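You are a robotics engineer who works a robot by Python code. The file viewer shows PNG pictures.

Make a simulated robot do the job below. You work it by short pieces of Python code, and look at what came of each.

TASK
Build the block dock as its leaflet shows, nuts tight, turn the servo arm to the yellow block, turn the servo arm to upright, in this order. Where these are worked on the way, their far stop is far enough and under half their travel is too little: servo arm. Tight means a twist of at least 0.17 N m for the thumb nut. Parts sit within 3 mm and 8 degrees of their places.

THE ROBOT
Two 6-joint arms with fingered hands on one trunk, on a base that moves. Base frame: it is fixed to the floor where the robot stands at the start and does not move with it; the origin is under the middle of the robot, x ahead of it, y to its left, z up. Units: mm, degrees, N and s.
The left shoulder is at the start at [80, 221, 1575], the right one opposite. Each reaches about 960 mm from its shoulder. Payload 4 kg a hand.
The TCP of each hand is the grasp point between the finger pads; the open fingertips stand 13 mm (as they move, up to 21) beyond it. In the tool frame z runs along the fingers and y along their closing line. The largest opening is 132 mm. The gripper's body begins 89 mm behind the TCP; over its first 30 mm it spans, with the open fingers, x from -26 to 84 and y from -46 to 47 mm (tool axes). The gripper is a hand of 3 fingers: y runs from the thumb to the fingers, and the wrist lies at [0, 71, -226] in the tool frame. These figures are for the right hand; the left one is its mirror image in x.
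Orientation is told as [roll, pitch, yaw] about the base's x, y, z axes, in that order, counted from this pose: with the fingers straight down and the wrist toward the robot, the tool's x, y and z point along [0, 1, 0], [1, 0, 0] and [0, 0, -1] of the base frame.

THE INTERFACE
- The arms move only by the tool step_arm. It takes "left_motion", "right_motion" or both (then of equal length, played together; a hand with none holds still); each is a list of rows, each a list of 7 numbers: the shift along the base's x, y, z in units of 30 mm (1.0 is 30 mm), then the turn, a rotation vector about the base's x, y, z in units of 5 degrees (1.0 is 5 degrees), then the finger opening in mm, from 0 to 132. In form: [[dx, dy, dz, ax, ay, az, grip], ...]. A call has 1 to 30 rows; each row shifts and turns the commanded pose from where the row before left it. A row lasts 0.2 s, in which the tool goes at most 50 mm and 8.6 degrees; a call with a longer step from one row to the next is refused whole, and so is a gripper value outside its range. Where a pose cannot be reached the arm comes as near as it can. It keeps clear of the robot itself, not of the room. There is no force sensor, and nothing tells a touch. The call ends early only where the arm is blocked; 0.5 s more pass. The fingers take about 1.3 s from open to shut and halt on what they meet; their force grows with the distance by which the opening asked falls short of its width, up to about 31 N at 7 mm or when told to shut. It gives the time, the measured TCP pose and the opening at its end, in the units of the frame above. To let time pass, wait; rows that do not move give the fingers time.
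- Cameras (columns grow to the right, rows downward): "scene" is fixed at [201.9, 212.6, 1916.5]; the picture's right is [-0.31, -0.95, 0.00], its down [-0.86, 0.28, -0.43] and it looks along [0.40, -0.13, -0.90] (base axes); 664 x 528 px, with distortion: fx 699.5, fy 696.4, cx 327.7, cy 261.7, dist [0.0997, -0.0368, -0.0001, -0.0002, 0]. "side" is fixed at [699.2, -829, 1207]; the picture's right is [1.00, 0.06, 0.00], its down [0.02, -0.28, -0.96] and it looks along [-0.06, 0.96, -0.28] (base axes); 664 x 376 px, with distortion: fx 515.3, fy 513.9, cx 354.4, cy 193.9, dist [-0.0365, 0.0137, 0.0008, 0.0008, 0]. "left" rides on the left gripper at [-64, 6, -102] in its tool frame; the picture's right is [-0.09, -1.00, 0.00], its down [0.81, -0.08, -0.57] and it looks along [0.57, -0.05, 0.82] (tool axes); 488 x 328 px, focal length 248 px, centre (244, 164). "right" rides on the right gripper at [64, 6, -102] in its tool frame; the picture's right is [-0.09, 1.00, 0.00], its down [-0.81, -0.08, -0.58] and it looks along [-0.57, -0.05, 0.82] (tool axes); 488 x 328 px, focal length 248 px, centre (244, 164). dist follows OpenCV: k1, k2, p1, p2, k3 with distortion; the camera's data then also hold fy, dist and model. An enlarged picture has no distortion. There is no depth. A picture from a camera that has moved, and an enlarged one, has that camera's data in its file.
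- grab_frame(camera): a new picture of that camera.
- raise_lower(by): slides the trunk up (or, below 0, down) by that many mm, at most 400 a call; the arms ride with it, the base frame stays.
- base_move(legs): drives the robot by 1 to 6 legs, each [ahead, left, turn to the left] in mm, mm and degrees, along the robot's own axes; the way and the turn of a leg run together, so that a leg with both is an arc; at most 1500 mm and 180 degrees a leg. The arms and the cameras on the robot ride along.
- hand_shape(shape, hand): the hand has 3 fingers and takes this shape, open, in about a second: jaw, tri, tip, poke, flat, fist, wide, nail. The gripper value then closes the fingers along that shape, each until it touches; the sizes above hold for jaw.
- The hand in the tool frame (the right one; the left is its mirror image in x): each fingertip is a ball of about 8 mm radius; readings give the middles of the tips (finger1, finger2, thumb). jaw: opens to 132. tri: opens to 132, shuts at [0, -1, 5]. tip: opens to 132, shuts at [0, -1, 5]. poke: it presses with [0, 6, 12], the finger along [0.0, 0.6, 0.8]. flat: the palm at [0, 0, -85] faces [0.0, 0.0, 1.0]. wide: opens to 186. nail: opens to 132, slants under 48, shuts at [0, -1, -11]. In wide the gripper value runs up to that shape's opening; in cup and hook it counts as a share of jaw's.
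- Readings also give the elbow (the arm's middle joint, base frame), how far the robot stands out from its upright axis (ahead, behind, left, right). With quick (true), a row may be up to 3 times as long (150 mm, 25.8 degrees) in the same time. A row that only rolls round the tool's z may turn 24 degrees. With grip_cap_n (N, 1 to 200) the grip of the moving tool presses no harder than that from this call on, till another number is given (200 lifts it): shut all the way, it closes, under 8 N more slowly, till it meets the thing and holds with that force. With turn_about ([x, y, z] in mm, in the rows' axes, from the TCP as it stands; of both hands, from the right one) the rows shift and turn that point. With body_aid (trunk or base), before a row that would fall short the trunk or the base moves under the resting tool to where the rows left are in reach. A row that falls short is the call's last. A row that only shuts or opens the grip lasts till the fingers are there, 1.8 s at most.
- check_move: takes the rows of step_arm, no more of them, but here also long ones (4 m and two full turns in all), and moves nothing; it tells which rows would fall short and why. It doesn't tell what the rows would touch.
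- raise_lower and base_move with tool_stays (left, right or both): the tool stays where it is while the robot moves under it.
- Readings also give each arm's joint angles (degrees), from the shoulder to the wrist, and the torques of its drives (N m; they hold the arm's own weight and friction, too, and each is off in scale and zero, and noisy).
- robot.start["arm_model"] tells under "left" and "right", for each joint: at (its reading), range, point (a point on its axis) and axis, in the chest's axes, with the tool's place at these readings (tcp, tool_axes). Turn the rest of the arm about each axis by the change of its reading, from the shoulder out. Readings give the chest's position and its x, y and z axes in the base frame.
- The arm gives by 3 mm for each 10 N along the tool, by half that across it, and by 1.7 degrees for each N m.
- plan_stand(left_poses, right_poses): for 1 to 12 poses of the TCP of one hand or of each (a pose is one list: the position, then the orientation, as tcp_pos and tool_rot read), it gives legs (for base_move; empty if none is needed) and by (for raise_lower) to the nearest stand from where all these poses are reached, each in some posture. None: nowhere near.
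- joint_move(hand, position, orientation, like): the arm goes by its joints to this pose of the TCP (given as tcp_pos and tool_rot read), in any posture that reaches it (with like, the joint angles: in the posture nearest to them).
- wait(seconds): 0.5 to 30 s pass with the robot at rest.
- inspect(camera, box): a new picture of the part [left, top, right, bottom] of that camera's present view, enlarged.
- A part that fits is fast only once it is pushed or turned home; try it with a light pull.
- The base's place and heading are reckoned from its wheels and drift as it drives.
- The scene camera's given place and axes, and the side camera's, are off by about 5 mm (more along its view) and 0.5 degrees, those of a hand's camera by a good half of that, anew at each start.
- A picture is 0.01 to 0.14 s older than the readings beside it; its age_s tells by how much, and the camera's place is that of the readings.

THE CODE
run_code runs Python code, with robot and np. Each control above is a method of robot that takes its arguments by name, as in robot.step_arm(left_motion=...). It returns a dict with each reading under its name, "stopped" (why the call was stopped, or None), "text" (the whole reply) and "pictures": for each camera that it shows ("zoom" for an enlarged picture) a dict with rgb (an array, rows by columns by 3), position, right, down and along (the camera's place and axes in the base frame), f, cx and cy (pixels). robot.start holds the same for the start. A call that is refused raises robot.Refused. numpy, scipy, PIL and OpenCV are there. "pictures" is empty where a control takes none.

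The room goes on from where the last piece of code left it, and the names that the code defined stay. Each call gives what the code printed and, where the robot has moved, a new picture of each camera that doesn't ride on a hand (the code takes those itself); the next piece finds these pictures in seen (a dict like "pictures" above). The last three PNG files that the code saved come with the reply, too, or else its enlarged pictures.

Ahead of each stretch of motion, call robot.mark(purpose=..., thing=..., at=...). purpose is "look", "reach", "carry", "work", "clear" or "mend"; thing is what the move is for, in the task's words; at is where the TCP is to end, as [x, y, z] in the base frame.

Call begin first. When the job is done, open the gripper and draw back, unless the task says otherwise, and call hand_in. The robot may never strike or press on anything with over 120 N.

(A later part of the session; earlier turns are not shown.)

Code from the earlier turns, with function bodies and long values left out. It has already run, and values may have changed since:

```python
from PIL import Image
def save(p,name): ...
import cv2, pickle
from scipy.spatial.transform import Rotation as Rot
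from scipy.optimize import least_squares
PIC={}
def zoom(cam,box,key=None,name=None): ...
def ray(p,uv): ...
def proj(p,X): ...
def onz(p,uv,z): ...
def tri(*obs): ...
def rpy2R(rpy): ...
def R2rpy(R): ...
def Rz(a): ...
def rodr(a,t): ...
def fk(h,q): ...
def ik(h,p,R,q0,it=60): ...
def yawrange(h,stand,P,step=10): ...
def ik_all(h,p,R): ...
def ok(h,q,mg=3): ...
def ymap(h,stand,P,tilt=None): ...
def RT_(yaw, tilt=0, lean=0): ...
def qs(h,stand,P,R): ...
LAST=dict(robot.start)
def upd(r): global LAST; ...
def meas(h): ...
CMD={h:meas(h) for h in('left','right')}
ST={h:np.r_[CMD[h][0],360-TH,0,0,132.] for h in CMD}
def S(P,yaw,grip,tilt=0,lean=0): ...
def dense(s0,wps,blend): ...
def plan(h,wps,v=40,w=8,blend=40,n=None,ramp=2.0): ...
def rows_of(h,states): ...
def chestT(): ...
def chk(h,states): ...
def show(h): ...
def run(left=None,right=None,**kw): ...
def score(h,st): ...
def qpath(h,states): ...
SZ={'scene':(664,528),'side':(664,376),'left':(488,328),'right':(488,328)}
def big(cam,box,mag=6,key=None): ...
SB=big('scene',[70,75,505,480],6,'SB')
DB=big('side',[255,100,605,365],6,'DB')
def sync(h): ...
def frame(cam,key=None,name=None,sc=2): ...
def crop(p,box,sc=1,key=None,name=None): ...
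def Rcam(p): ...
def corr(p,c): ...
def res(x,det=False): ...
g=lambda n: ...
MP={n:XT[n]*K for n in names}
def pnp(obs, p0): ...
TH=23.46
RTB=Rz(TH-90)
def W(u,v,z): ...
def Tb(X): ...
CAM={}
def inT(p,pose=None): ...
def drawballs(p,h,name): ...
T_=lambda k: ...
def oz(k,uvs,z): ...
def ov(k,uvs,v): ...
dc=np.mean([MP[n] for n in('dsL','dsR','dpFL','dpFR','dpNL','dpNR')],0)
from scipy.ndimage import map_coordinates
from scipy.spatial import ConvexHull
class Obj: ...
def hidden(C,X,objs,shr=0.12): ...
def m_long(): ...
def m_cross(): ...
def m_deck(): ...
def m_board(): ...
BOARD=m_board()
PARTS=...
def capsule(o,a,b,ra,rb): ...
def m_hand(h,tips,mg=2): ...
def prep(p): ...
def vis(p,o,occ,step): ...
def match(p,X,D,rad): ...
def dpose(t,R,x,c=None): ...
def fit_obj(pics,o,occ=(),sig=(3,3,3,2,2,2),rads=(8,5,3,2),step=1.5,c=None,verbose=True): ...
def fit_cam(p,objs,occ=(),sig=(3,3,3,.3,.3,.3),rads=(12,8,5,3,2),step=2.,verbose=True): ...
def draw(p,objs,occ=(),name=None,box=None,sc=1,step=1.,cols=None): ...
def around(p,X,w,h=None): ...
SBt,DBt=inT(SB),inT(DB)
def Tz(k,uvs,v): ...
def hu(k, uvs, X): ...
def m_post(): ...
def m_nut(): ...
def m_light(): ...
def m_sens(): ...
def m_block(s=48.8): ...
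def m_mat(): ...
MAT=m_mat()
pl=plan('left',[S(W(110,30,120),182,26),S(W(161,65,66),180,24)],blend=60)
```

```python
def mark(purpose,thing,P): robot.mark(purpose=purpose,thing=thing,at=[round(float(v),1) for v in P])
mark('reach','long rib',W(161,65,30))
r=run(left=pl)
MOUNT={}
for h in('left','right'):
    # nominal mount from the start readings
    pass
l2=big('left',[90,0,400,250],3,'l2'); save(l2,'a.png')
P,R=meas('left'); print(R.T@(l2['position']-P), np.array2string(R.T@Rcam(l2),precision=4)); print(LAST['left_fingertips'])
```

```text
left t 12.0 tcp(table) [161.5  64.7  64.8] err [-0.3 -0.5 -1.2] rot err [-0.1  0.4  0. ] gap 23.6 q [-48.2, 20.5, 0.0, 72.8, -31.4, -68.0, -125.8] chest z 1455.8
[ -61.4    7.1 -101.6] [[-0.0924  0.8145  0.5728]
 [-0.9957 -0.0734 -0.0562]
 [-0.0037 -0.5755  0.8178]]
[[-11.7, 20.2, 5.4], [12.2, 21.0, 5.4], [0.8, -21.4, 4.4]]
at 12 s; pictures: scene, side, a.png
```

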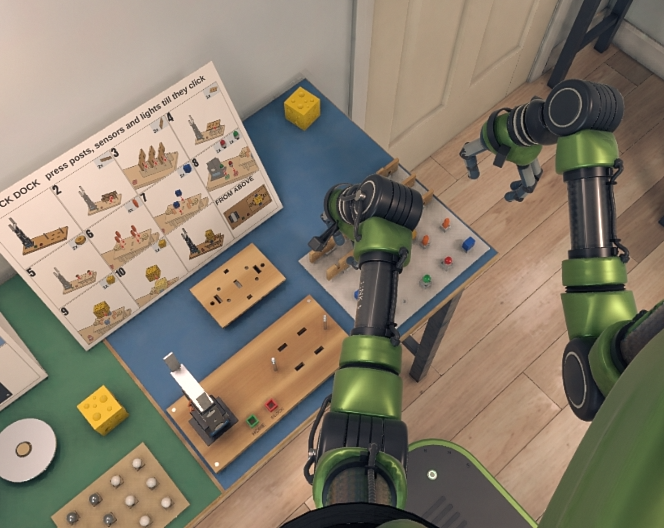

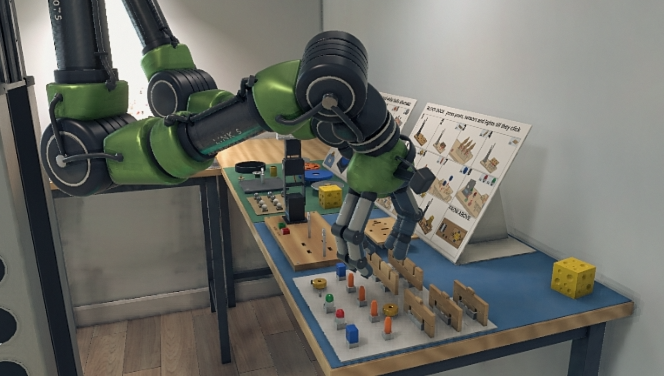

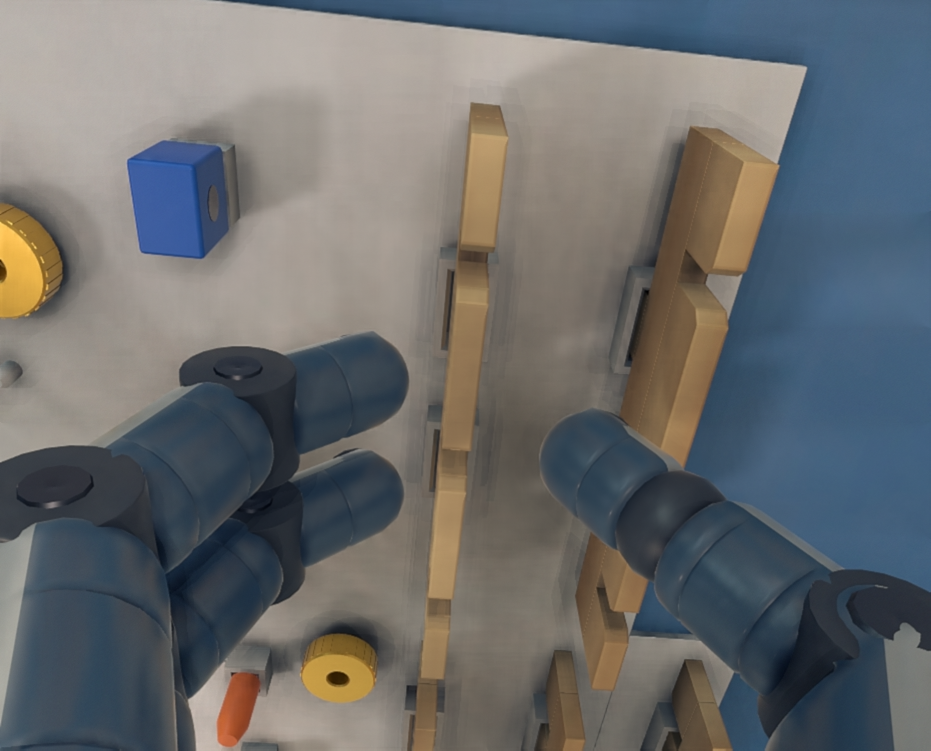

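```python
def givenT(p): return inT(p,(Tb(p['position']),RTB.T@Rcam(p)))
def mountR(h):
    s=1 if h=='right' else -1
    al=np.array([-0.5741*s,-0.0538,0.8170]); rt=np.array([-0.0933,0.9956*s,0]); al/=np.linalg.norm(al); rt-=al*(al@rt); rt/=np.linalg.norm(rt)
    return np.stack([rt,np.cross(al,rt),al],1)
MNT={'left':np.array([-64.,6,-102]),'right':np.array([64.,6,-102])}
def tool_from(p):
    h=p['cam']; R=Rcam(p)@mountR(h).T; return np.array(p['position'])-R@MNT[h],R
def handobj(h,pose,tips=None):
    o=m_hand(h,tips or LAST[h+'_fingertips']); o.t,o.R=pose; return o
STAT=lambda ex=():[BOARD,MAT]+[o for k,o in PARTS.items() if k not in ex and k not in('green','red')]
def diffT(pf,pg):
    Pg,Rg=tool_from(pg); d=pf['position']-pg['position']; r=Rot.from_matrix(Rcam(pf)@Rcam(pg).T).as_rotvec(degrees=True)
    print('  fitted-given cam pos',np.array2string(d,precision=2),'rot',np.array2string(r,precision=2),'| tool by given cam',np.array2string(Pg,precision=2),'| by fitted cam',np.array2string(tool_from(pf)[0],precision=2))
FIT={}
for k,h,tips in(('l1','left',[[-11.6,33.2,5.2],[11.9,32.9,4.6],[-0.2,-33.7,3.6]]),('l2','left',None),('r1','right',None)):
    g=givenT(PIC[k]); H=handobj(h,tool_from(g),tips); s0=inT(PIC[k],CAM[k]) if k in CAM else g
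    FIT[k]=fit_cam(s0,STAT(),[H],rads=(16,12,8,5,3,2) if k=='l2' else (4,3,2)); diffT(FIT[k],g)
    if k=='l2': draw(FIT[k],STAT(),[H],'a.png')
print(Tb(meas('left')[0]),Tb(CMD['left'][0]))
```

```text
cam: left moved [ 0.65  0.21  0.22 -0.06  0.17  0.01] n 2607 med 0.22 sd [0.15 0.2  0.22 0.04 0.03 0.02]
  fitted-given cam pos [-1.64 -0.83 -0.1 ] rot [0.   0.11 0.05] | tool by given cam [ -0.12 -78.92 155.07] | by fitted cam [ -1.98 -79.69 154.85]
  cam: left moved [-4.29  0.68 -1.03 -0.03  0.09  0.02] n 961 med 0.31 sd [0.2  0.21 0.18 0.07 0.07 0.03]
  fitted-given cam pos [-4.29  0.68 -1.03] rot [-0.03  0.09  0.02] | tool by given cam [163.95  63.92  64.36] | by fitted cam [159.5   64.58  63.24]
  cam: right moved [-0.07  0.45 -0.25 -0.02 -0.03  0.08] n 2096 med 0.3 sd [0.15 0.26 0.2  0.05 0.03 0.02]
  fitted-given cam pos [ 5.29 -0.    0.81] rot [-0.06  0.05  0.05] | tool by given cam [391.09 -29.03 144.81] | by fitted cam [396.31 -29.19 145.69]
[161.5  64.7  64.8] [161.  65.  66.]
at 12 s; pictures: a.png
```

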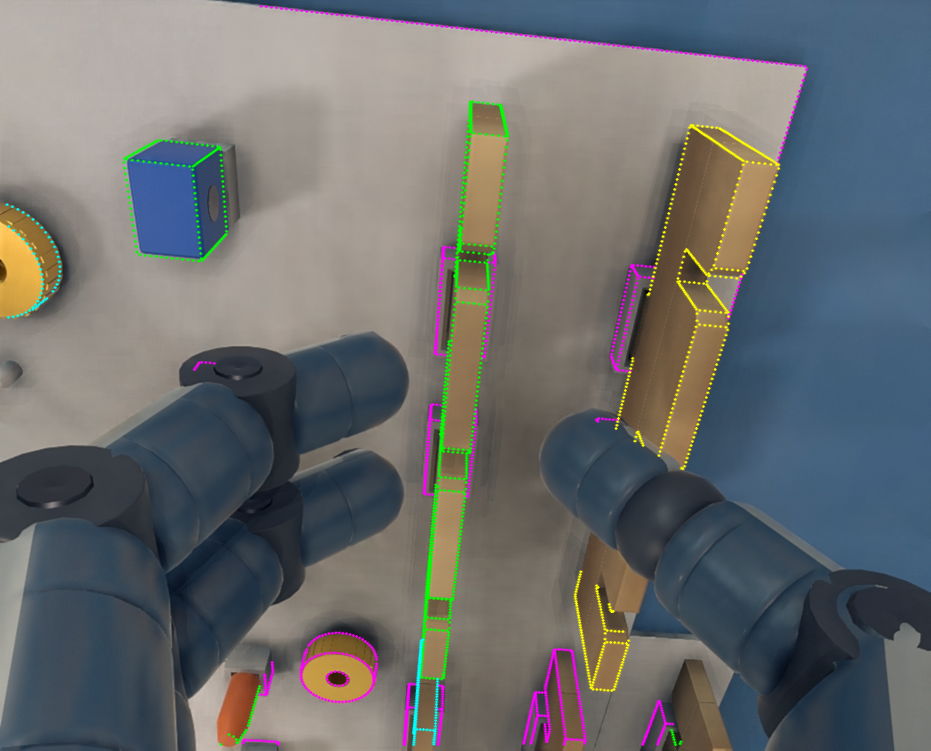

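```python
LOG=[]   # (hand, commanded, reading, given-camera tool, fitted camera) in the table frame
def toT(pose): return Tb(pose[0]),RTB.T@pose[1]
def logit(h,pf,pg): LOG.append(dict(h=h,cmd=toT(CMD[h]),read=toT(meas(h)),given=tool_from(pg),cam=(pf['position'].copy(),Rcam(pf)),chest=LAST['chest position'],q=LAST[h+'_joint angles']))
logit('left',FIT['l2'],givenT(l2))
def rel(h,du=0,dv=0,dz=0,grip=None,dyaw=0,dtilt=0,dlean=0,base=None):
    s=(ST[h] if base is None else base).copy(); s[:3]+=RTB@np.array([du,dv,dz],float); s[3:6]+=[dyaw,dtilt,dlean]
    if grip is not None: s[6]=grip
    return s
def withgrip(st,g,n=1):
    s=st[-1].copy(); s[6]=g; return np.vstack([st]+[s]*n)
pl=withgrip(plan('left',[rel('left',0.7,0,-35.3,20)],v=16),0)
r=run(left=pl); print(LAST['left_fingertips'])
def look(h,box=None,mag=3,ex=(),held=None,rads=(14,10,7,5,3,2),name=None,log=True,guess=None):
    p=big(h,box or ([90,0,400,250] if h=='left' else [88,0,398,250]),mag); g=givenT(p); s0=g
    if h in BIAS:
        P,R=toT(CMD[h]); P=P+BIAS[h]; R0_=RBIAS[h]@R; s0=inT(p,(P+R0_@MNT[h],R0_@mountR(h)))
    H=handobj(h,tool_from(s0)); occ=[H]
    if held is not None: occ.append(held.at(H.t+H.R@HELD[h][0],H.R@HELD[h][1]))
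    pf=fit_cam(s0,STAT(ex),occ,rads=rads); diffT(pf,g); Pf,Rf=tool_from(pf); Pc,Rc=toT(CMD[h]); BIAS[h]=Pf-Pc; RBIAS[h]=Rf@Rc.T
    print('  bias',np.array2string(BIAS[h],precision=2),Rot.from_matrix(RBIAS[h]).as_rotvec(degrees=True).round(2))
    if log: logit(h,pf,g)
    H=handobj(h,(Pf,Rf)); CUR[h]=(pf,H)
    if name: draw(pf,STAT(ex),[H],name)
    return pf,H
BIAS={'left':np.array([-1.5,-.4,-2.8])};RBIAS={'left':np.eye(3)};CUR={};HELD={}
pf,H=look('left',ex=('A',))
A=PARTS['A'].at(PARTS['A'].t); fit_obj([pf],A,[H,MAT],sig=(1,1,.3,1,.3,1),rads=(6,4,3,2))
def sethold(h,o): H=CUR[h][1]; HELD[h]=(H.R.T@(o.t-H.t),H.R.T@o.R); print('  in hand',np.array2string(HELD[h][0],precision=2))
sethold('left',A); draw(pf,[A]+STAT(('A',)),[H],'a.png')
```

```text
left t 14.9 tcp(table) [161.6  63.5  28.2] err [-1.5  0.1 -2.5] rot err [-0.1  0.4  0. ] gap 3.3 q [-48.3, 21.1, 0.0, 65.9, -32.9, -62.6, -122.1] chest z 1455.9
[[-11.7, 9.5, 4.9], [12.0, 9.3, 5.1], [0.3, -8.4, 3.5]]
  cam: left moved [-0.1  -0.05 -0.79 -0.38  0.17 -0.04] n 335 med 0.23 sd [0.2  0.26 0.17 0.1  0.09 0.05]
  fitted-given cam pos [-2.89  0.78 -1.39] rot [-0.09 -0.02  0.08] | tool by given cam [162.66  63.13  28.26] | by fitted cam [159.8   63.84  26.89]
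  bias [-1.9  -1.16 -3.81] [-0.4  0.2 -0. ]
  fit: t [182.    65.87  -1.14] rot [ 1.75  0.24 -0.09] n [325] med 0.31 sd [0.18 0.08 0.23 0.16 0.21 0.04]
  in hand [22.28 -2.23 27.95]
at 15 s; pictures: scene, side, a.png
```

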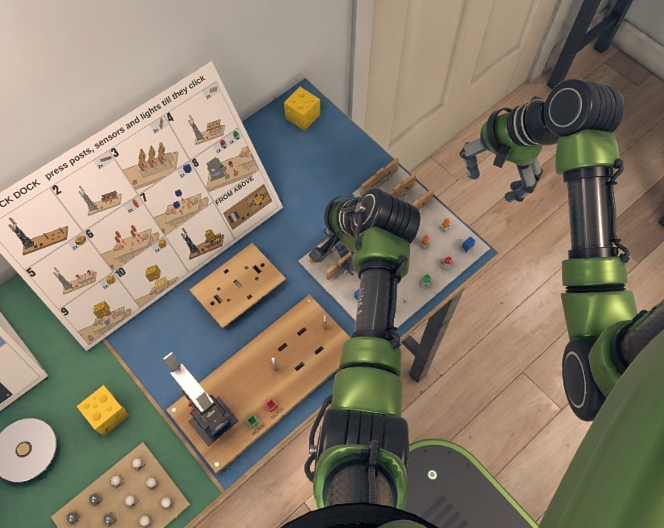

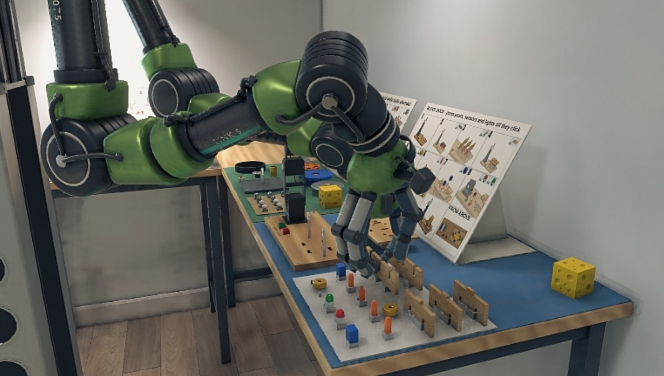

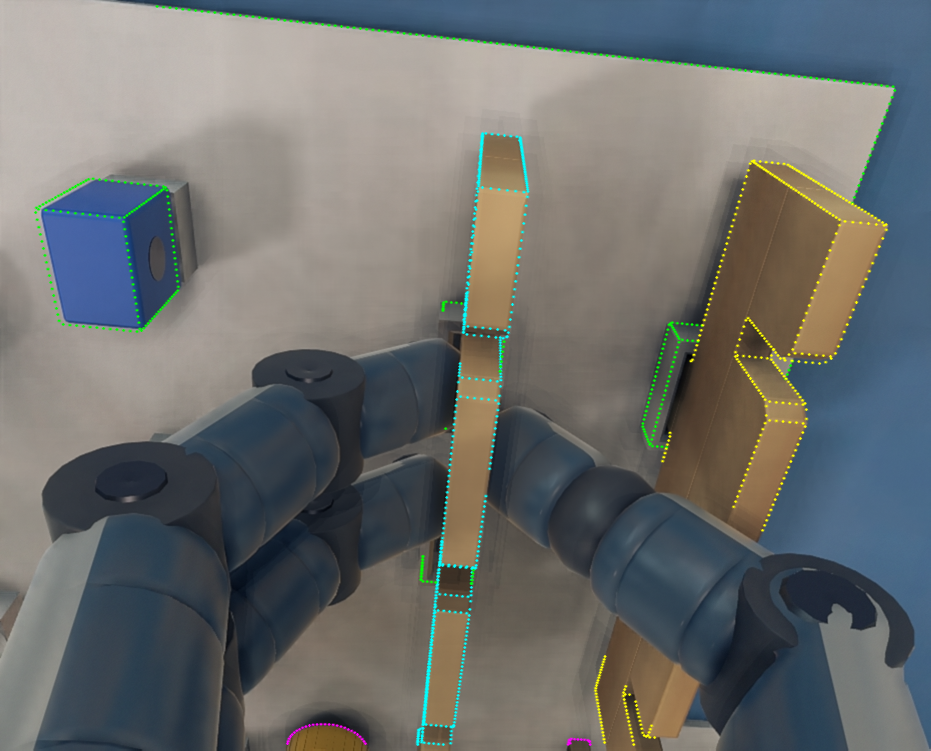

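```python
def state_of(h,P,R,grip=None):   # table-frame commanded pose -> state
    e=Rot.from_matrix(rpy2R([0,0,TH]).T@RTB@R).as_euler('ZYX',degrees=True); yaw=-e[0]; yaw+=360*round((ST[h][3]-yaw)/360)
    return np.r_[W(*P),yaw,e[1],e[2],ST[h][6] if grip is None else grip]
def aim(h,t,R=np.eye(3)):
    Rt=R@HELD[h][1].T; Pt=np.array(t,float)-Rt@HELD[h][0]
    return state_of(h,Pt-BIAS[h],RBIAS[h].T@Rt)
def gotool(h,P,yaw,grip,tilt=0,lean=0):
    s=S(W(*(np.array(P,float)-BIAS[h])),yaw,grip,tilt,lean); return s
hov=aim('left',(0,-22,18)); print(Tb(hov[:3]),hov[3:])
up=rel('left',0,0,30); v1=rel('left',-30,-15,85); v2=rel('left',15,0,62,base=hov)
pl=plan('left',[up,v1,v2,hov],v=32,blend=[15,40,35],ramp=3); chk('left',pl)
print(np.array([Tb(s[:3]) for s in pl]).T)
mark('carry','long rib',rel('left',0,0,-18,base=hov)[:3])
r=run(left=pl)
pf,H=look('left',ex=('A',),held=A)
A=A.at(H.t+H.R@HELD['left'][0],H.R@HELD['left'][1])
def fixedpic(cam,X,w=None):
    p=inT(PIC['S0' if cam=='scene' else 'D0']); c=proj(inT(dict(seen0[cam],cam=cam)),np.array(X,float)); ww,hh=SZ[cam]; k=6 if w is None else ww/w
    x0=np.clip(c[0]-ww/k/2,0,ww-ww/k); y0=np.clip(c[1]-hh/k/2,0,hh-hh/k); return inT(zoom(cam,[x0,y0,x0+ww/k,y0+hh/k]))
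seen0=robot.start['pictures']
ps=fixedpic('scene',A.t+[0,0,15]); pd=fixedpic('side',A.t+[0,0,10])
fit_obj([pf],A,[H],sig=(2,2,2,4,2,2),rads=(10,6,4,3,2))
draw(pf,[A,BOARD],[H],'a.png'); draw(ps,[A,BOARD],[H],'b.png',sc=1.5); draw(pd,[A,BOARD],[H],'c.png',sc=1.5)
```

```text
[-20.4 -22.1  49.8] [180.1   0.2  -1.7   0. ]
left 13 rows; qmin [ -48.   -9.    0.   67.  -32.  -79. -140.] qmax [ -37.   21.    0.  112.  -24.  -63. -123.] maxstep 8.0
[[161.7 161.5 154.6 139.7 117.   90.8  64.6  38.3  12.1  -8.7 -15.8 -19.2 -20.4]
 [ 65.   64.9  61.4  54.   42.2  28.5  14.7   0.9 -12.6 -21.3 -22.1 -22.1 -22.1]
 [ 35.6  50.5  73.7  98.2 112.4 114.5 113.8 113.  110.5  92.6  69.   54.6  49.8]]
left t 18.0 tcp(table) [-21.  -22.8  48. ] err [-0.8  0.6 -1.8] rot err [-0.2  0.1 -0. ] gap 3.6 q [-37.5, -8.5, 0.0, 105.8, -24.1, -67.2, -138.3] chest z 1455.3
  cam: left moved [ 0.1   0.56  0.89  0.29 -0.07  0.01] n 248 med 0.11 sd [0.19 0.24 0.18 0.08 0.06 0.08]
  fitted-given cam pos [-4.49  0.38  0.35] rot [0.09 0.2  0.  ] | tool by given cam [-17.24 -22.67  46.84] | by fitted cam [-22.09 -22.13  46.97]
  bias [-1.68 -0.08 -2.83] [-0.1  0.1 -0. ]
  fit: t [ -0.43 -22.01  19.41] rot [ 0.1   0.57 -0.2 ] n [247] med 0.13 sd [0.62 0.07 0.47 0.13 0.5  0.04]
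at 18 s; pictures: scene, side, a.png, b.png, c.png
```

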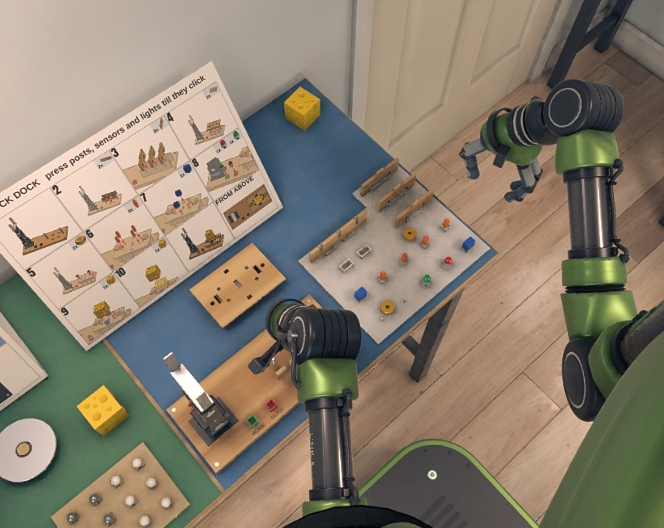

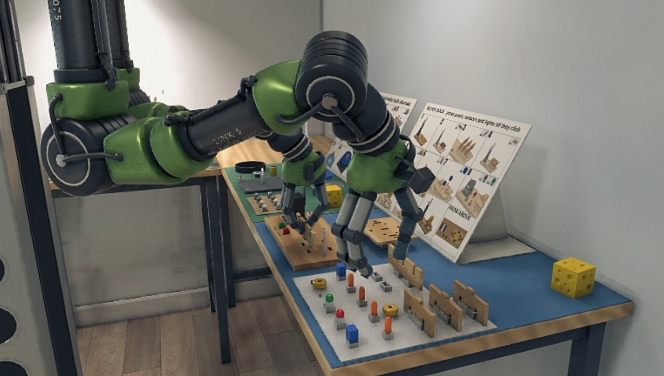

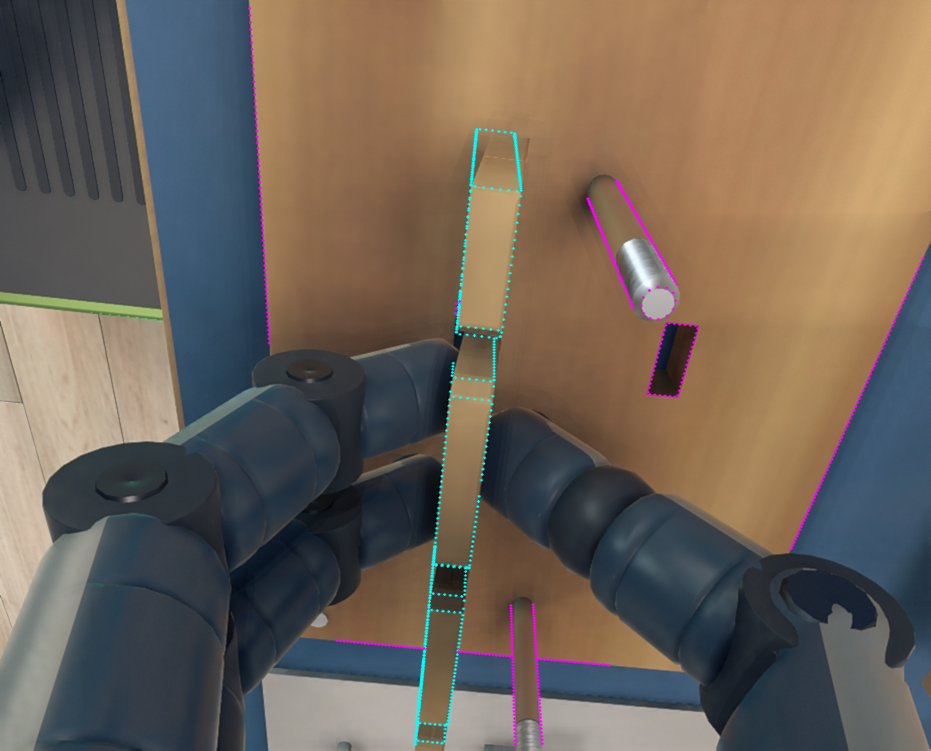

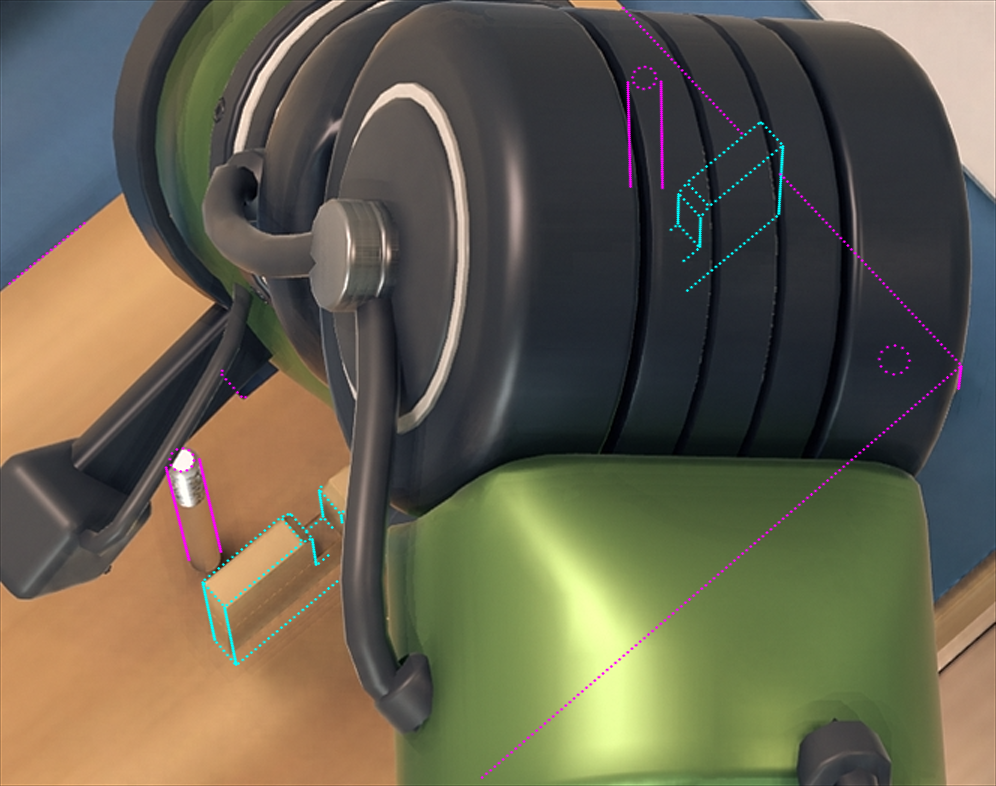

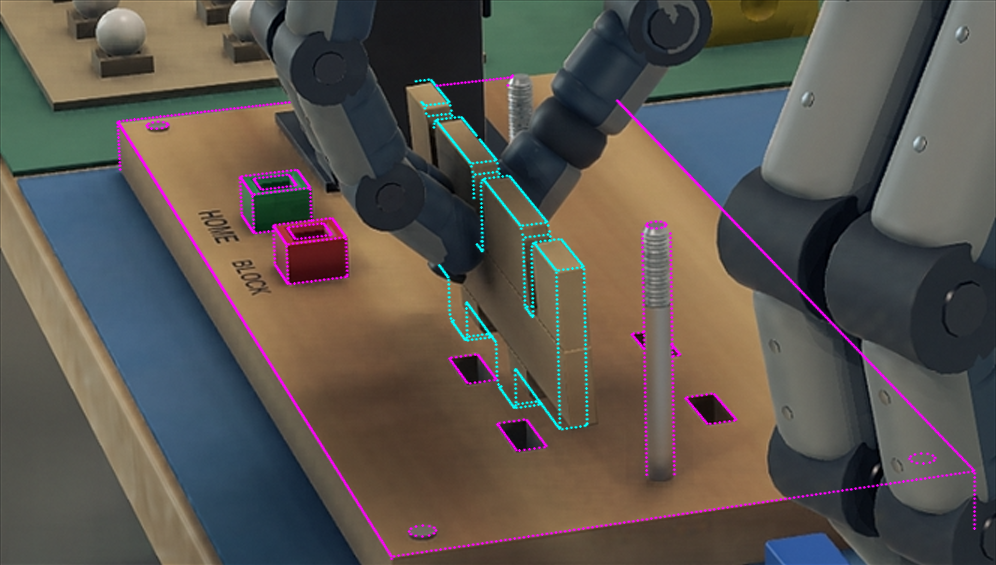

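```python
def quality(pics,o,occ,step=1.5):
    tot=0;N=0
    for p in pics:
        P,D=vis(p,o,list(occ),step)
        if not len(P): continue
        X=P@o.R.T+o.t; m,n,w=match(p,X,D@o.R.T,2); e=((proj(p,X)-m)*n).sum(1); tot+=(w*np.exp(-e**2/2)).sum(); N+=len(P)
    return tot/max(N,1)
def multifit(pics,o,occ,starts,c,**kw):
    best=[]
    for x in starts:
        q=o.at(*dpose(o.t,o.R,np.array(x,float),o.t+o.R@np.array(c,float))); fit_obj(pics,q,occ,c=c,verbose=False,**kw); best.append((quality(pics,q,occ),q))
    best.sort(key=lambda b:-b[0]); 
    for s,q in best[:3]: print('  q %.3f'%s,np.array2string(q.t,precision=2),np.array2string(Rot.from_matrix(q.R).as_euler('xyz',degrees=True),precision=2))
    return best[0][1]
A=multifit([pf,pd],A,[H,BOARD],[(0,0,0,a,0,0) for a in(0,2,3,4,5,6,8)],(0,0,32),sig=(1,1,1,3,1,1),rads=(5,3,2))
draw(pf,[A,BOARD],[H],'a.png',box=[350,80,750,480],sc=2); draw(ps,[A,BOARD],[H],'b.png',box=[80,280,280,480],sc=3,step=1.5); draw(pd,[A,BOARD],[H],'c.png',box=[230,30,500,330],sc=3,step=2)
```

```text
q 0.697 [  0.15 -19.61  18.91] [ 3.99  0.27 -0.22]
  q 0.697 [  0.15 -19.61  18.91] [ 3.99  0.27 -0.22]
  q 0.697 [  0.15 -19.61  18.91] [ 3.98  0.27 -0.22]
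at 18 s; pictures: a.png, b.png, c.png
```

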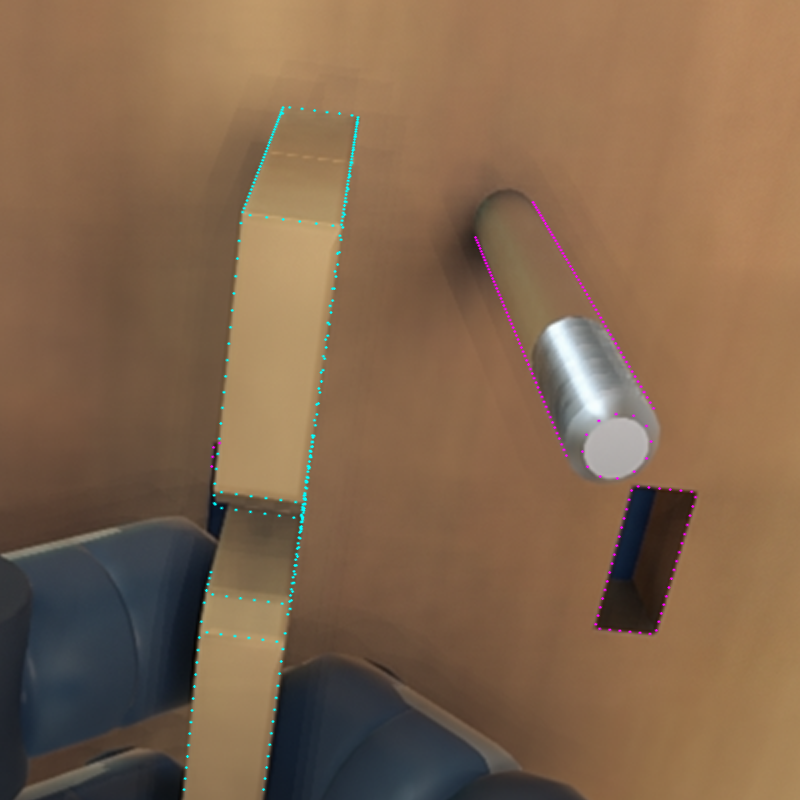

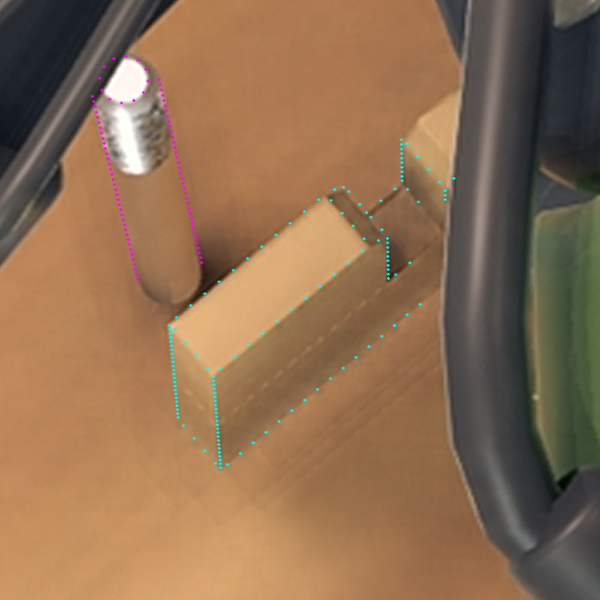

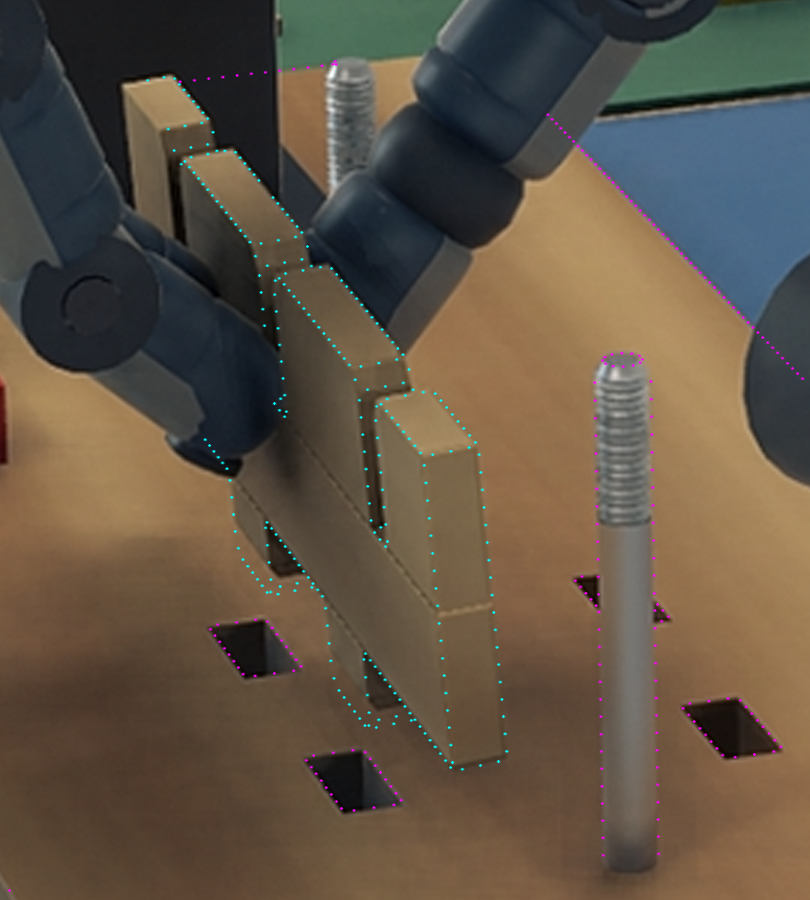

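```python
def m_long():
    o=Obj(); pr=[(-65,0),(-29,0),(-29,-7),(-13,-7),(-13,0),(13,0),(13,-7),(29,-7),(29,0),(65,0),(65,36)]
    for c in(42,0,-42): pr+=[(c+5.3,36),(c+3.3,34),(c+3.3,18),(c-3.3,18),(c-3.3,34),(c-5.3,36)]
    o.plate(pr+[(-65,36)],6); o.sbox(-65,65,-3,3,0,18)
    for a,b in((-65,-45.3),(-38.7,-3.3),(3.3,38.7),(45.3,65)): o.solid([(x,y,z) for y in(-3,3) for x,z in((a,17),(b,17),(a,34),(b,34),(a+2*(a>-65),36),(b-2*(b<65),36))])
    for c in(-21,21): o.sbox(c-8,c+8,-3,3,-7,1)
    return o
A=m_long().at(A.t,A.R); PARTS['B']=m_long().at(PARTS['B'].t,PARTS['B'].R)
sethold('left',A)
def hp(h,o): H=CUR[h][1]; return o.at(H.t+H.R@HELD[h][0],H.R@HELD[h][1])
r=run(left=plan('left',[aim('left',(0,-22,10.5))],v=8,w=2.5))
pf,H=look('left',ex=('A',),held=A,rads=(8,5,3,2)); A=hp('left',A); pd=fixedpic('side',A.t+[0,0,10])
A=multifit([pf,pd],A,[H,BOARD],[(0,0,0,a,0,0) for a in(-1,0,1,2)],(0,0,32),sig=(1,1,1,3,1,1),rads=(5,3,2)); sethold('left',A)
draw(pf,[A,BOARD],[H],'a.png',box=[350,80,750,480],sc=2); draw(pd,[A,BOARD],[H],'c.png',box=[230,30,500,330],sc=3,step=2)
```

```text
in hand [22.17 -3.4  28.01]
left t 19.1 tcp(table) [-20.1 -22.8  39.2] err [-0.2 -0.6 -2.2] rot err [-0.1  0.1  0.1] gap 3.6 q [-36.0, -6.7, 0.0, 103.1, -21.0, -69.0, -140.1] chest z 1455.3
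  cam: left moved [ 0.65 -0.69 -0.46  0.2   0.27  0.14] n 245 med 0.14 sd [0.19 0.21 0.18 0.07 0.06 0.08]
  fitted-given cam pos [-2.96  0.92 -0.35] rot [0.13 0.11 0.05] | tool by given cam [-19.03 -24.04  38.27] | by fitted cam [-22.19 -22.83  37.78]
  bias [-1.5  -0.25 -3.61] [0.1 0.4 0.1]
  q 0.730 [  0.05 -21.9    9.68] [0.2  0.16 0.28]
  q 0.730 [  0.05 -21.9    9.68] [0.2  0.16 0.28]
  q 0.730 [  0.05 -21.9    9.68] [0.2  0.16 0.28]
  in hand [22.19 -3.51 27.93]
at 19 s; pictures: scene, side, a.png, c.png
```

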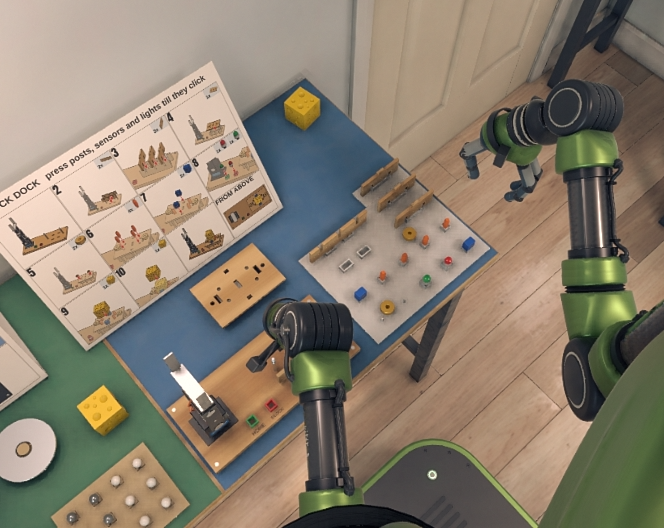

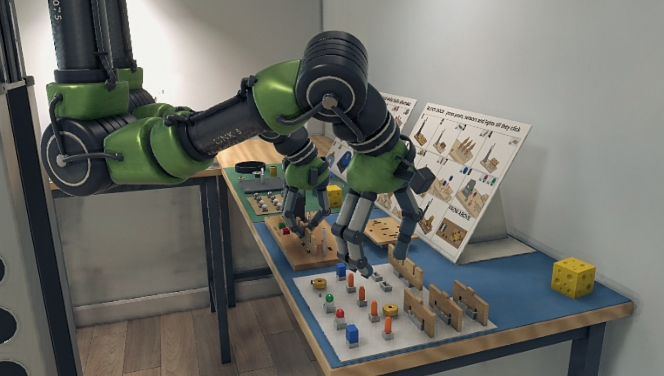

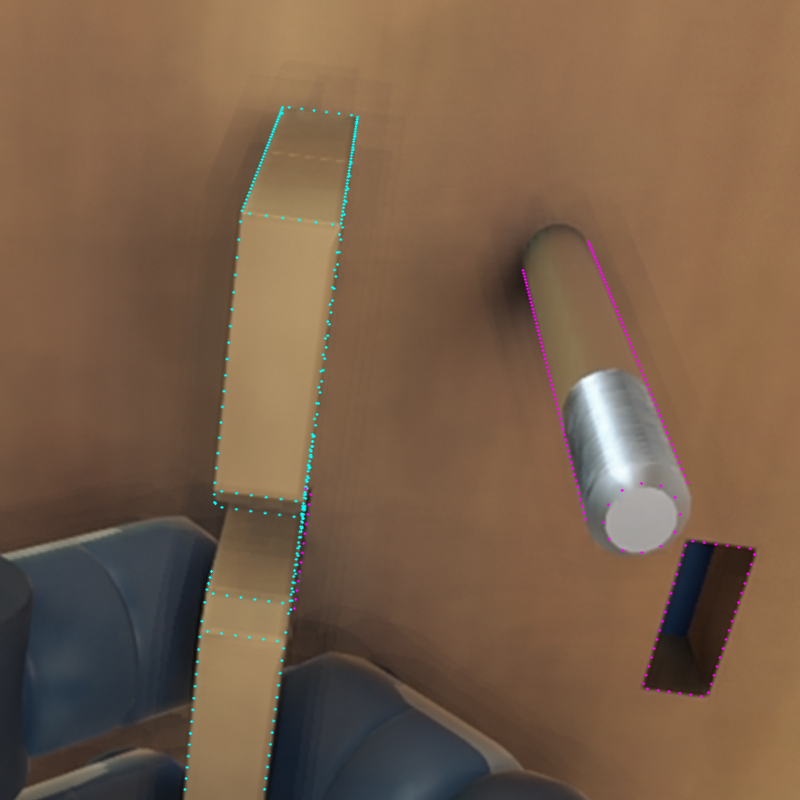

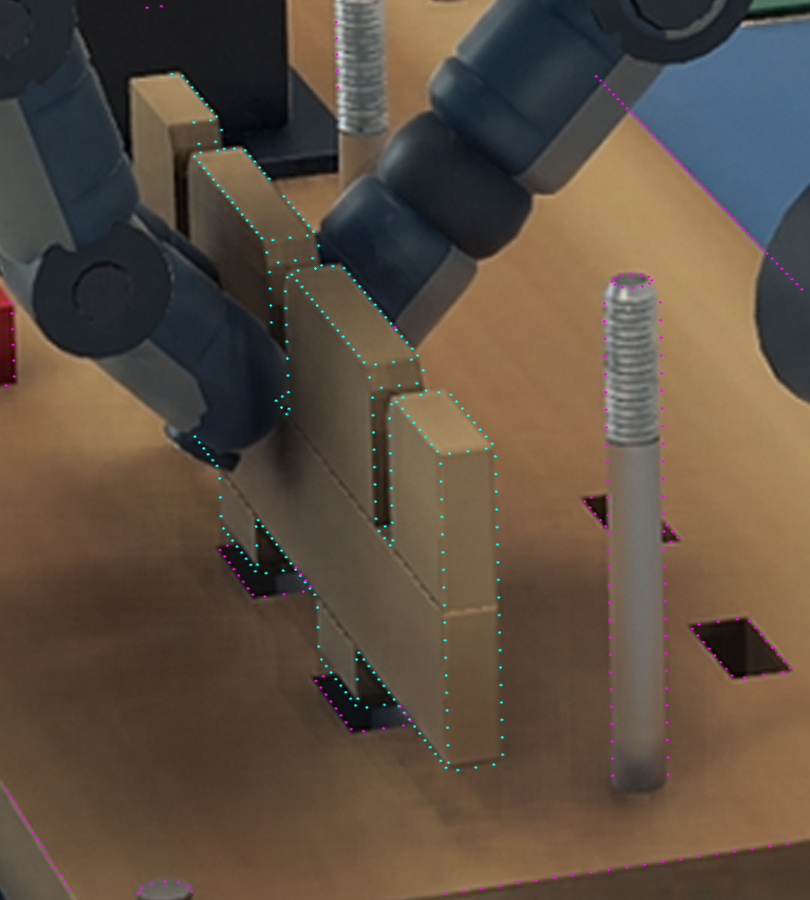

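```python
r=run(left=plan('left',[aim('left',(0,-22,-1.0))],v=4,w=2.5))
b0=BIAS['left'].copy()
pf,H=look('left',ex=('A',),held=A,rads=(8,5,3,2),log=False); A=hp('left',A); pd=fixedpic('side',A.t+[0,0,10])
A=multifit([pf,pd],A,[H,BOARD],[(0,0,0,a,0,0) for a in(-1,0,1,2)],(0,0,32),sig=(1,1,1,3,1,1),rads=(5,3,2)); sethold('left',A)
draw(pd,[A,BOARD],[H],'c.png',box=[230,30,500,330],sc=3,step=2); print(LAST['left_joint torques'])
```

```text
left t 20.5 tcp(table) [-20.4 -22.2  29.4] err [ 0.3 -0.4 -1.3] rot err [0.  0.1 0.3] gap 3.6 q [-35.6, -6.6, 0.0, 101.5, -20.6, -67.5, -139.9] chest z 1455.4
  cam: left moved [-0.52  0.04  0.82 -0.1  -0.06  0.24] n 213 med 0.24 sd [0.21 0.18 0.18 0.07 0.06 0.09]
  fitted-given cam pos [-1.63 -0.12 -0.26] rot [0.18 0.26 0.09] | tool by given cam [-20.63 -22.9   28.51] | by fitted cam [-22.72 -22.6   27.93]
  bias [-1.9  -0.12 -2.72] [0.  0.3 0.3]
  q 0.736 [ -0.48 -21.79   0.02] [-0.03  0.11  0.24]
  q 0.736 [ -0.48 -21.79   0.02] [-0.03  0.11  0.24]
  q 0.736 [ -0.48 -21.79   0.02] [-0.03  0.11  0.24]
  in hand [22.08 -3.53 27.83]
[-3.19, 6.58, -0.96, 3.16, -0.24, 0.38, -0.35]
at 20 s; pictures: scene, side, c.png
```

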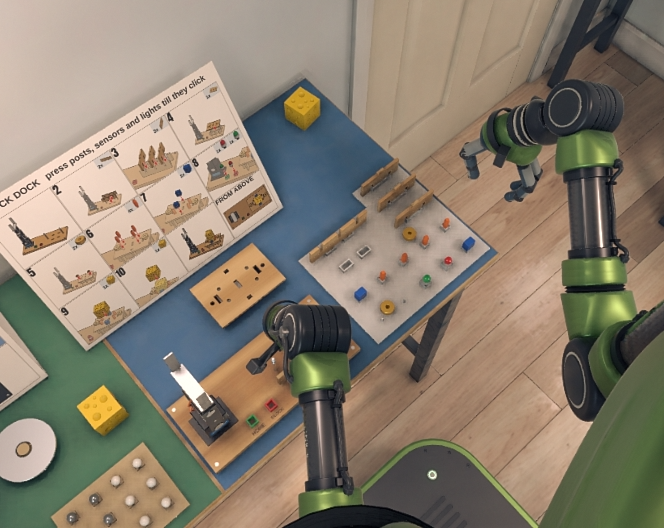

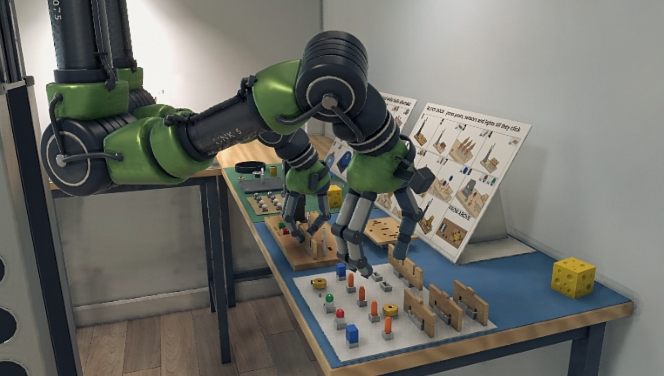

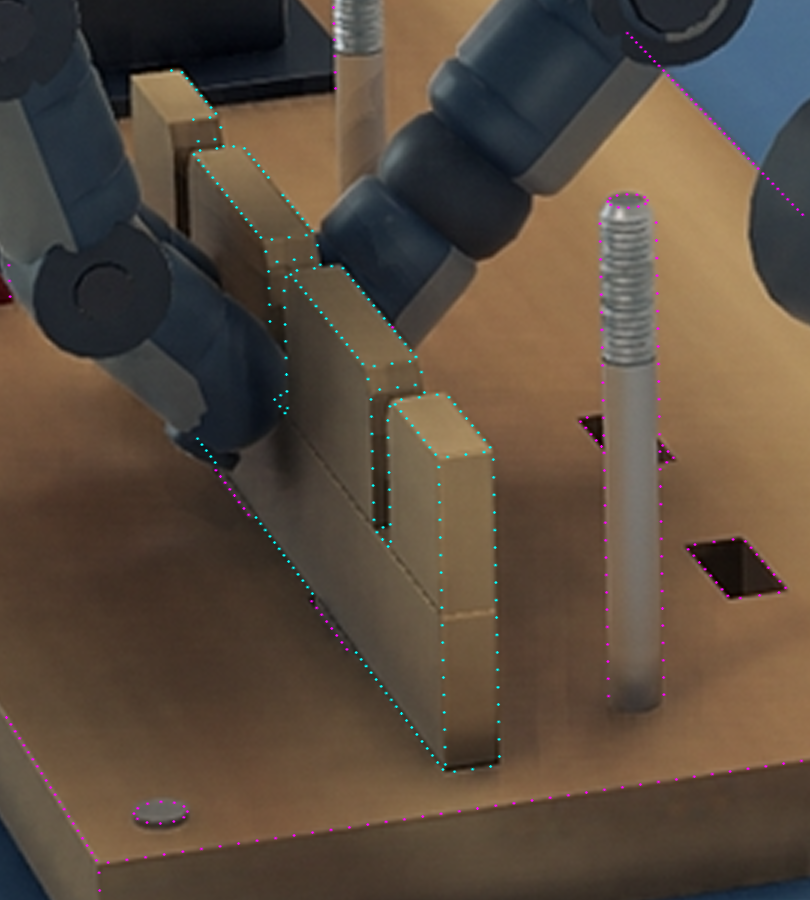

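```python
PARTS['A']=A; HA=HELD['left']
BIAS['left']=np.array([-1.7,-0.5,-3.4]); RBIAS['left']=Rot.from_rotvec([0,0.25,0.1],degrees=True).as_matrix()
g=aim('left',PARTS['B'].t+[0,0,0]); g[6]=22; print(Tb(g[:3]),g[3:])
mark('clear','long rib',rel('left',0,0,55)[:3])
r=run(left=np.array([rel('left',grip=22)]))
mark('reach','second long rib',g[:3])
pl=plan('left',[rel('left',0,0,66),rel('left',-40,-25,62,base=g),rel('left',0,0,40,base=g),g],v=34,blend=[25,40,18],ramp=3); chk('left',pl)
print(np.array([Tb(s[:3]) for s in pl]).T)
r=run(left=withgrip(pl,0))
pf,H=look('left',ex=('B',),held=A,rads=(10,8,5,3,2)); B=PARTS['B'].at(PARTS['B'].t)
B=multifit([pf],B,[H,MAT],[(0,0,0,a,0,0) for a in(-2,0,2)],(0,0,0),sig=(1,1,.3,2,.5,1),rads=(6,4,3,2)); sethold('left',B)
draw(pf,[B]+STAT(('B',)),[H],'a.png')
```

```text
[161.5 109.8  29.5] [180.1   0.7  -5.9  22. ]
left t 21.6 tcp(table) [-19.7 -21.6  27.9] err [ 0.8 -1.1 -2.8] rot err [-0.1  0.2  0.2] gap 21.5 q [-35.6, -6.6, 0.0, 101.4, -20.5, -67.4, -139.9] chest z 1455.3
left 13 rows; qmin [ -43.   -7.    0.   53.  -26.  -78. -143.] qmax [ -35.   30.    0.  110.  -19.  -59. -128.] maxstep 10.0
[[-20.8 -20.8 -20.3  -1.5  24.2  49.9  75.7 101.4 127.2 152.1 161.5 161.5 161.5]
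 [-22.5 -22.5 -22.1  -7.9  11.5  30.9  50.2  69.6  88.  103.9 109.8 109.8 109.8]
 [ 36.   52.1  78.9  95.9  95.   94.1  93.1  91.8  86.6  74.1  50.9  34.8  29.5]]
left t 26.1 tcp(table) [163.4 109.5  26.5] err [-0.3 -1.9 -3. ] rot err [-0.1  0.2  0.2] gap 3.4 q [-42.9, 30.3, 0.0, 52.0, -26.3, -58.7, -126.9] chest z 1456.7
  cam: left moved [ 3.55 -1.59  1.18  0.42  1.    0.2 ] n 160 med 0.14 sd [0.81 1.03 0.86 0.38 0.35 0.07]
  fitted-given cam pos [-1.09 -0.06  0.82] rot [0.65 1.16 0.16] | tool by given cam [164.75 107.42  26.62] | by fitted cam [161.61 108.71  26.1 ]
  bias [ 0.08 -1.13 -3.36] [0.4 1.2 0.3]
  q 0.855 [182.28 110.65  -0.33] [0.63 1.2  0.13]
  q 0.845 [182.46 110.65  -0.2 ] [0.63 0.13 0.13]
  q 0.835 [182.48 110.66  -0.76] [0.65 0.39 0.13]
  in hand [20.94 -4.3  25.94]
at 26 s; pictures: scene, side, a.png
```

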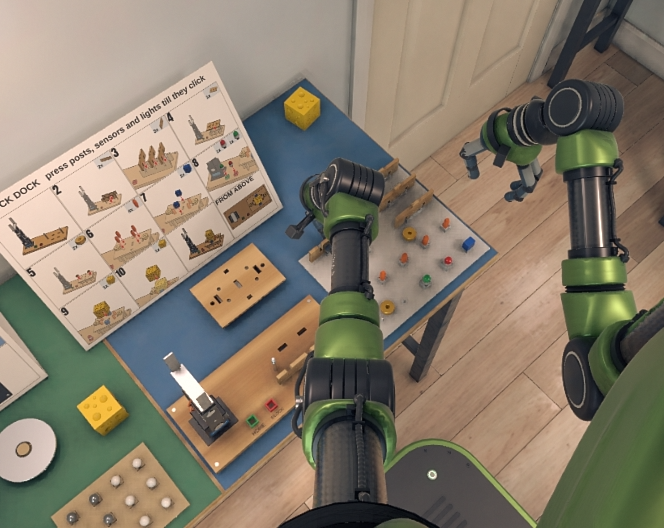

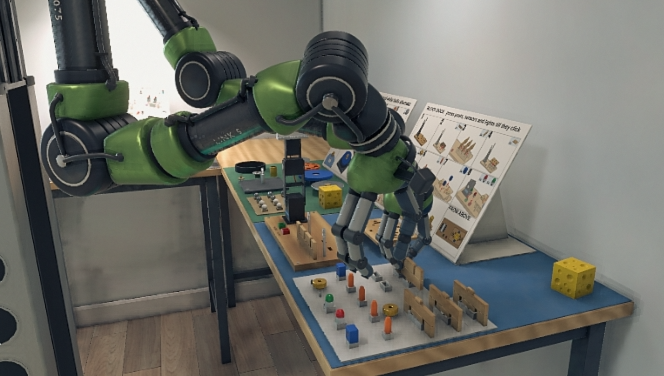

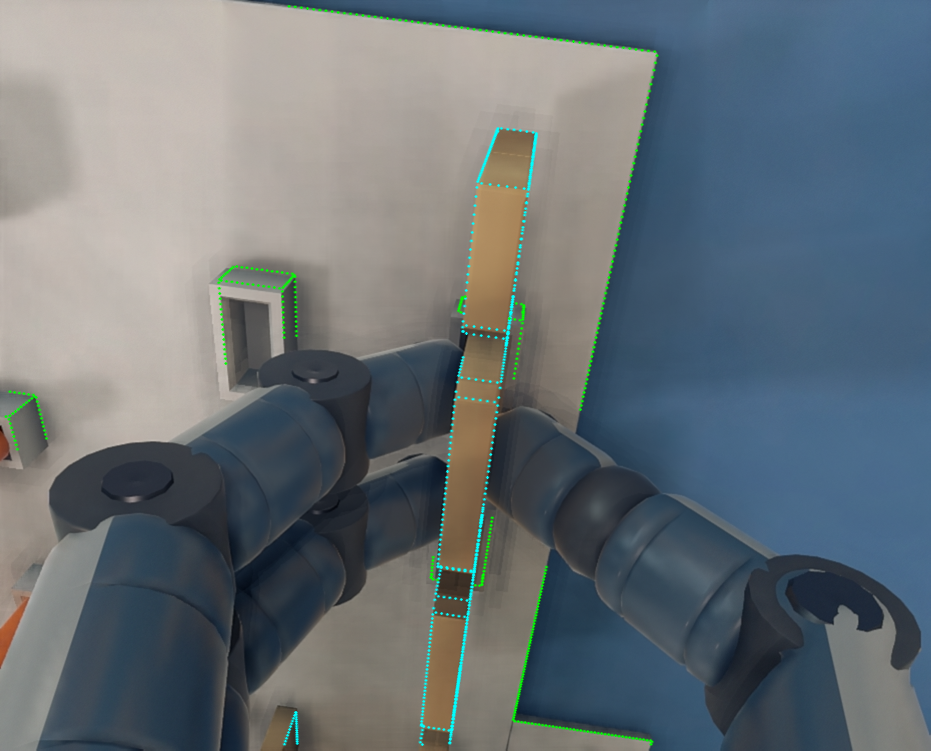

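```python
HELD['left']=HA; BIAS['left']=np.array([-1.6,-0.4,-3.2]); RBIAS['left']=Rot.from_rotvec([0,0.25,0.1],degrees=True).as_matrix()
LOG.pop()
hov=aim('left',(0,22,12.5))
pl=plan('left',[rel('left',0,0,28),rel('left',-35,-12,48),rel('left',6,10,42,base=hov),hov],v=30,blend=[14,40,25],ramp=3); chk('left',pl)
print(np.array([Tb(s[:3]) for s in pl]).T)
mark('carry','second long rib',rel('left',0,0,-12,base=hov)[:3])
r=run(left=pl)
pf,H=look('left',ex=('B',),held=B,rads=(10,8,5,3,2)); B=hp('left',B); pd=fixedpic('side',B.t+[0,-10,10])
B=multifit([pf,pd],B,[H,BOARD,PARTS['A']],[(0,0,0,a,0,0) for a in(-2,0,2)],(0,0,32),sig=(1,1,1,3,1,1),rads=(6,4,3,2)); sethold('left',B)
draw(pf,[B,BOARD,PARTS['A']],[H],'a.png'); draw(pd,[B,BOARD,PARTS['A']],[H],'c.png',sc=1.6,step=2)
```

```text
left 12 rows; qmin [ -43.   -1.    0.   54.  -26.  -74. -147.] qmax [ -31.   30.    0.  101.  -18.  -60. -128.] maxstep 8.0
[[161.5 161.1 146.7 121.6  95.5  69.5  43.4  17.4  -8.  -18.1 -20.  -20.7]
 [109.8 109.7 104.8  95.   83.3  71.1  58.9  46.7  34.2  26.1  22.8  21.7]
 [ 34.3  48.6  65.9  75.5  79.2  80.7  82.2  83.7  81.2  62.1  48.2  43.6]]
left t 29.0 tcp(table) [-20.7  20.8  42.6] err [-0.9  0.  -1. ] rot err [-0.1  0.2  0.2] gap 3.4 q [-31.7, -1.2, 0.0, 98.2, -18.3, -68.1, -144.8] chest z 1454.9
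  cam: left moved [-0.38  0.71  1.62 -0.25 -0.04  0.06] n 411 med 0.25 sd [0.15 0.22 0.12 0.07 0.05 0.06]
  fitted-given cam pos [-2.8   0.86 -0.43] rot [-0.09  0.07  0.01] | tool by given cam [-19.67  20.89  42.57] | by fitted cam [-22.59  21.61  42.06]
  bias [-1.9  -0.06 -1.51] [-0.2  0.2  0.2]
  q 0.544 [-1.27 23.5  16.48] [ 0.54 -0.01  0.35]
  q 0.541 [-1.22 23.45 16.47] [ 0.45 -0.04  0.36]
  q 0.541 [-1.23 23.44 16.47] [ 0.45 -0.03  0.35]
  in hand [21.11 -4.55 25.42]
at 29 s; pictures: scene, side, a.png, c.png
```

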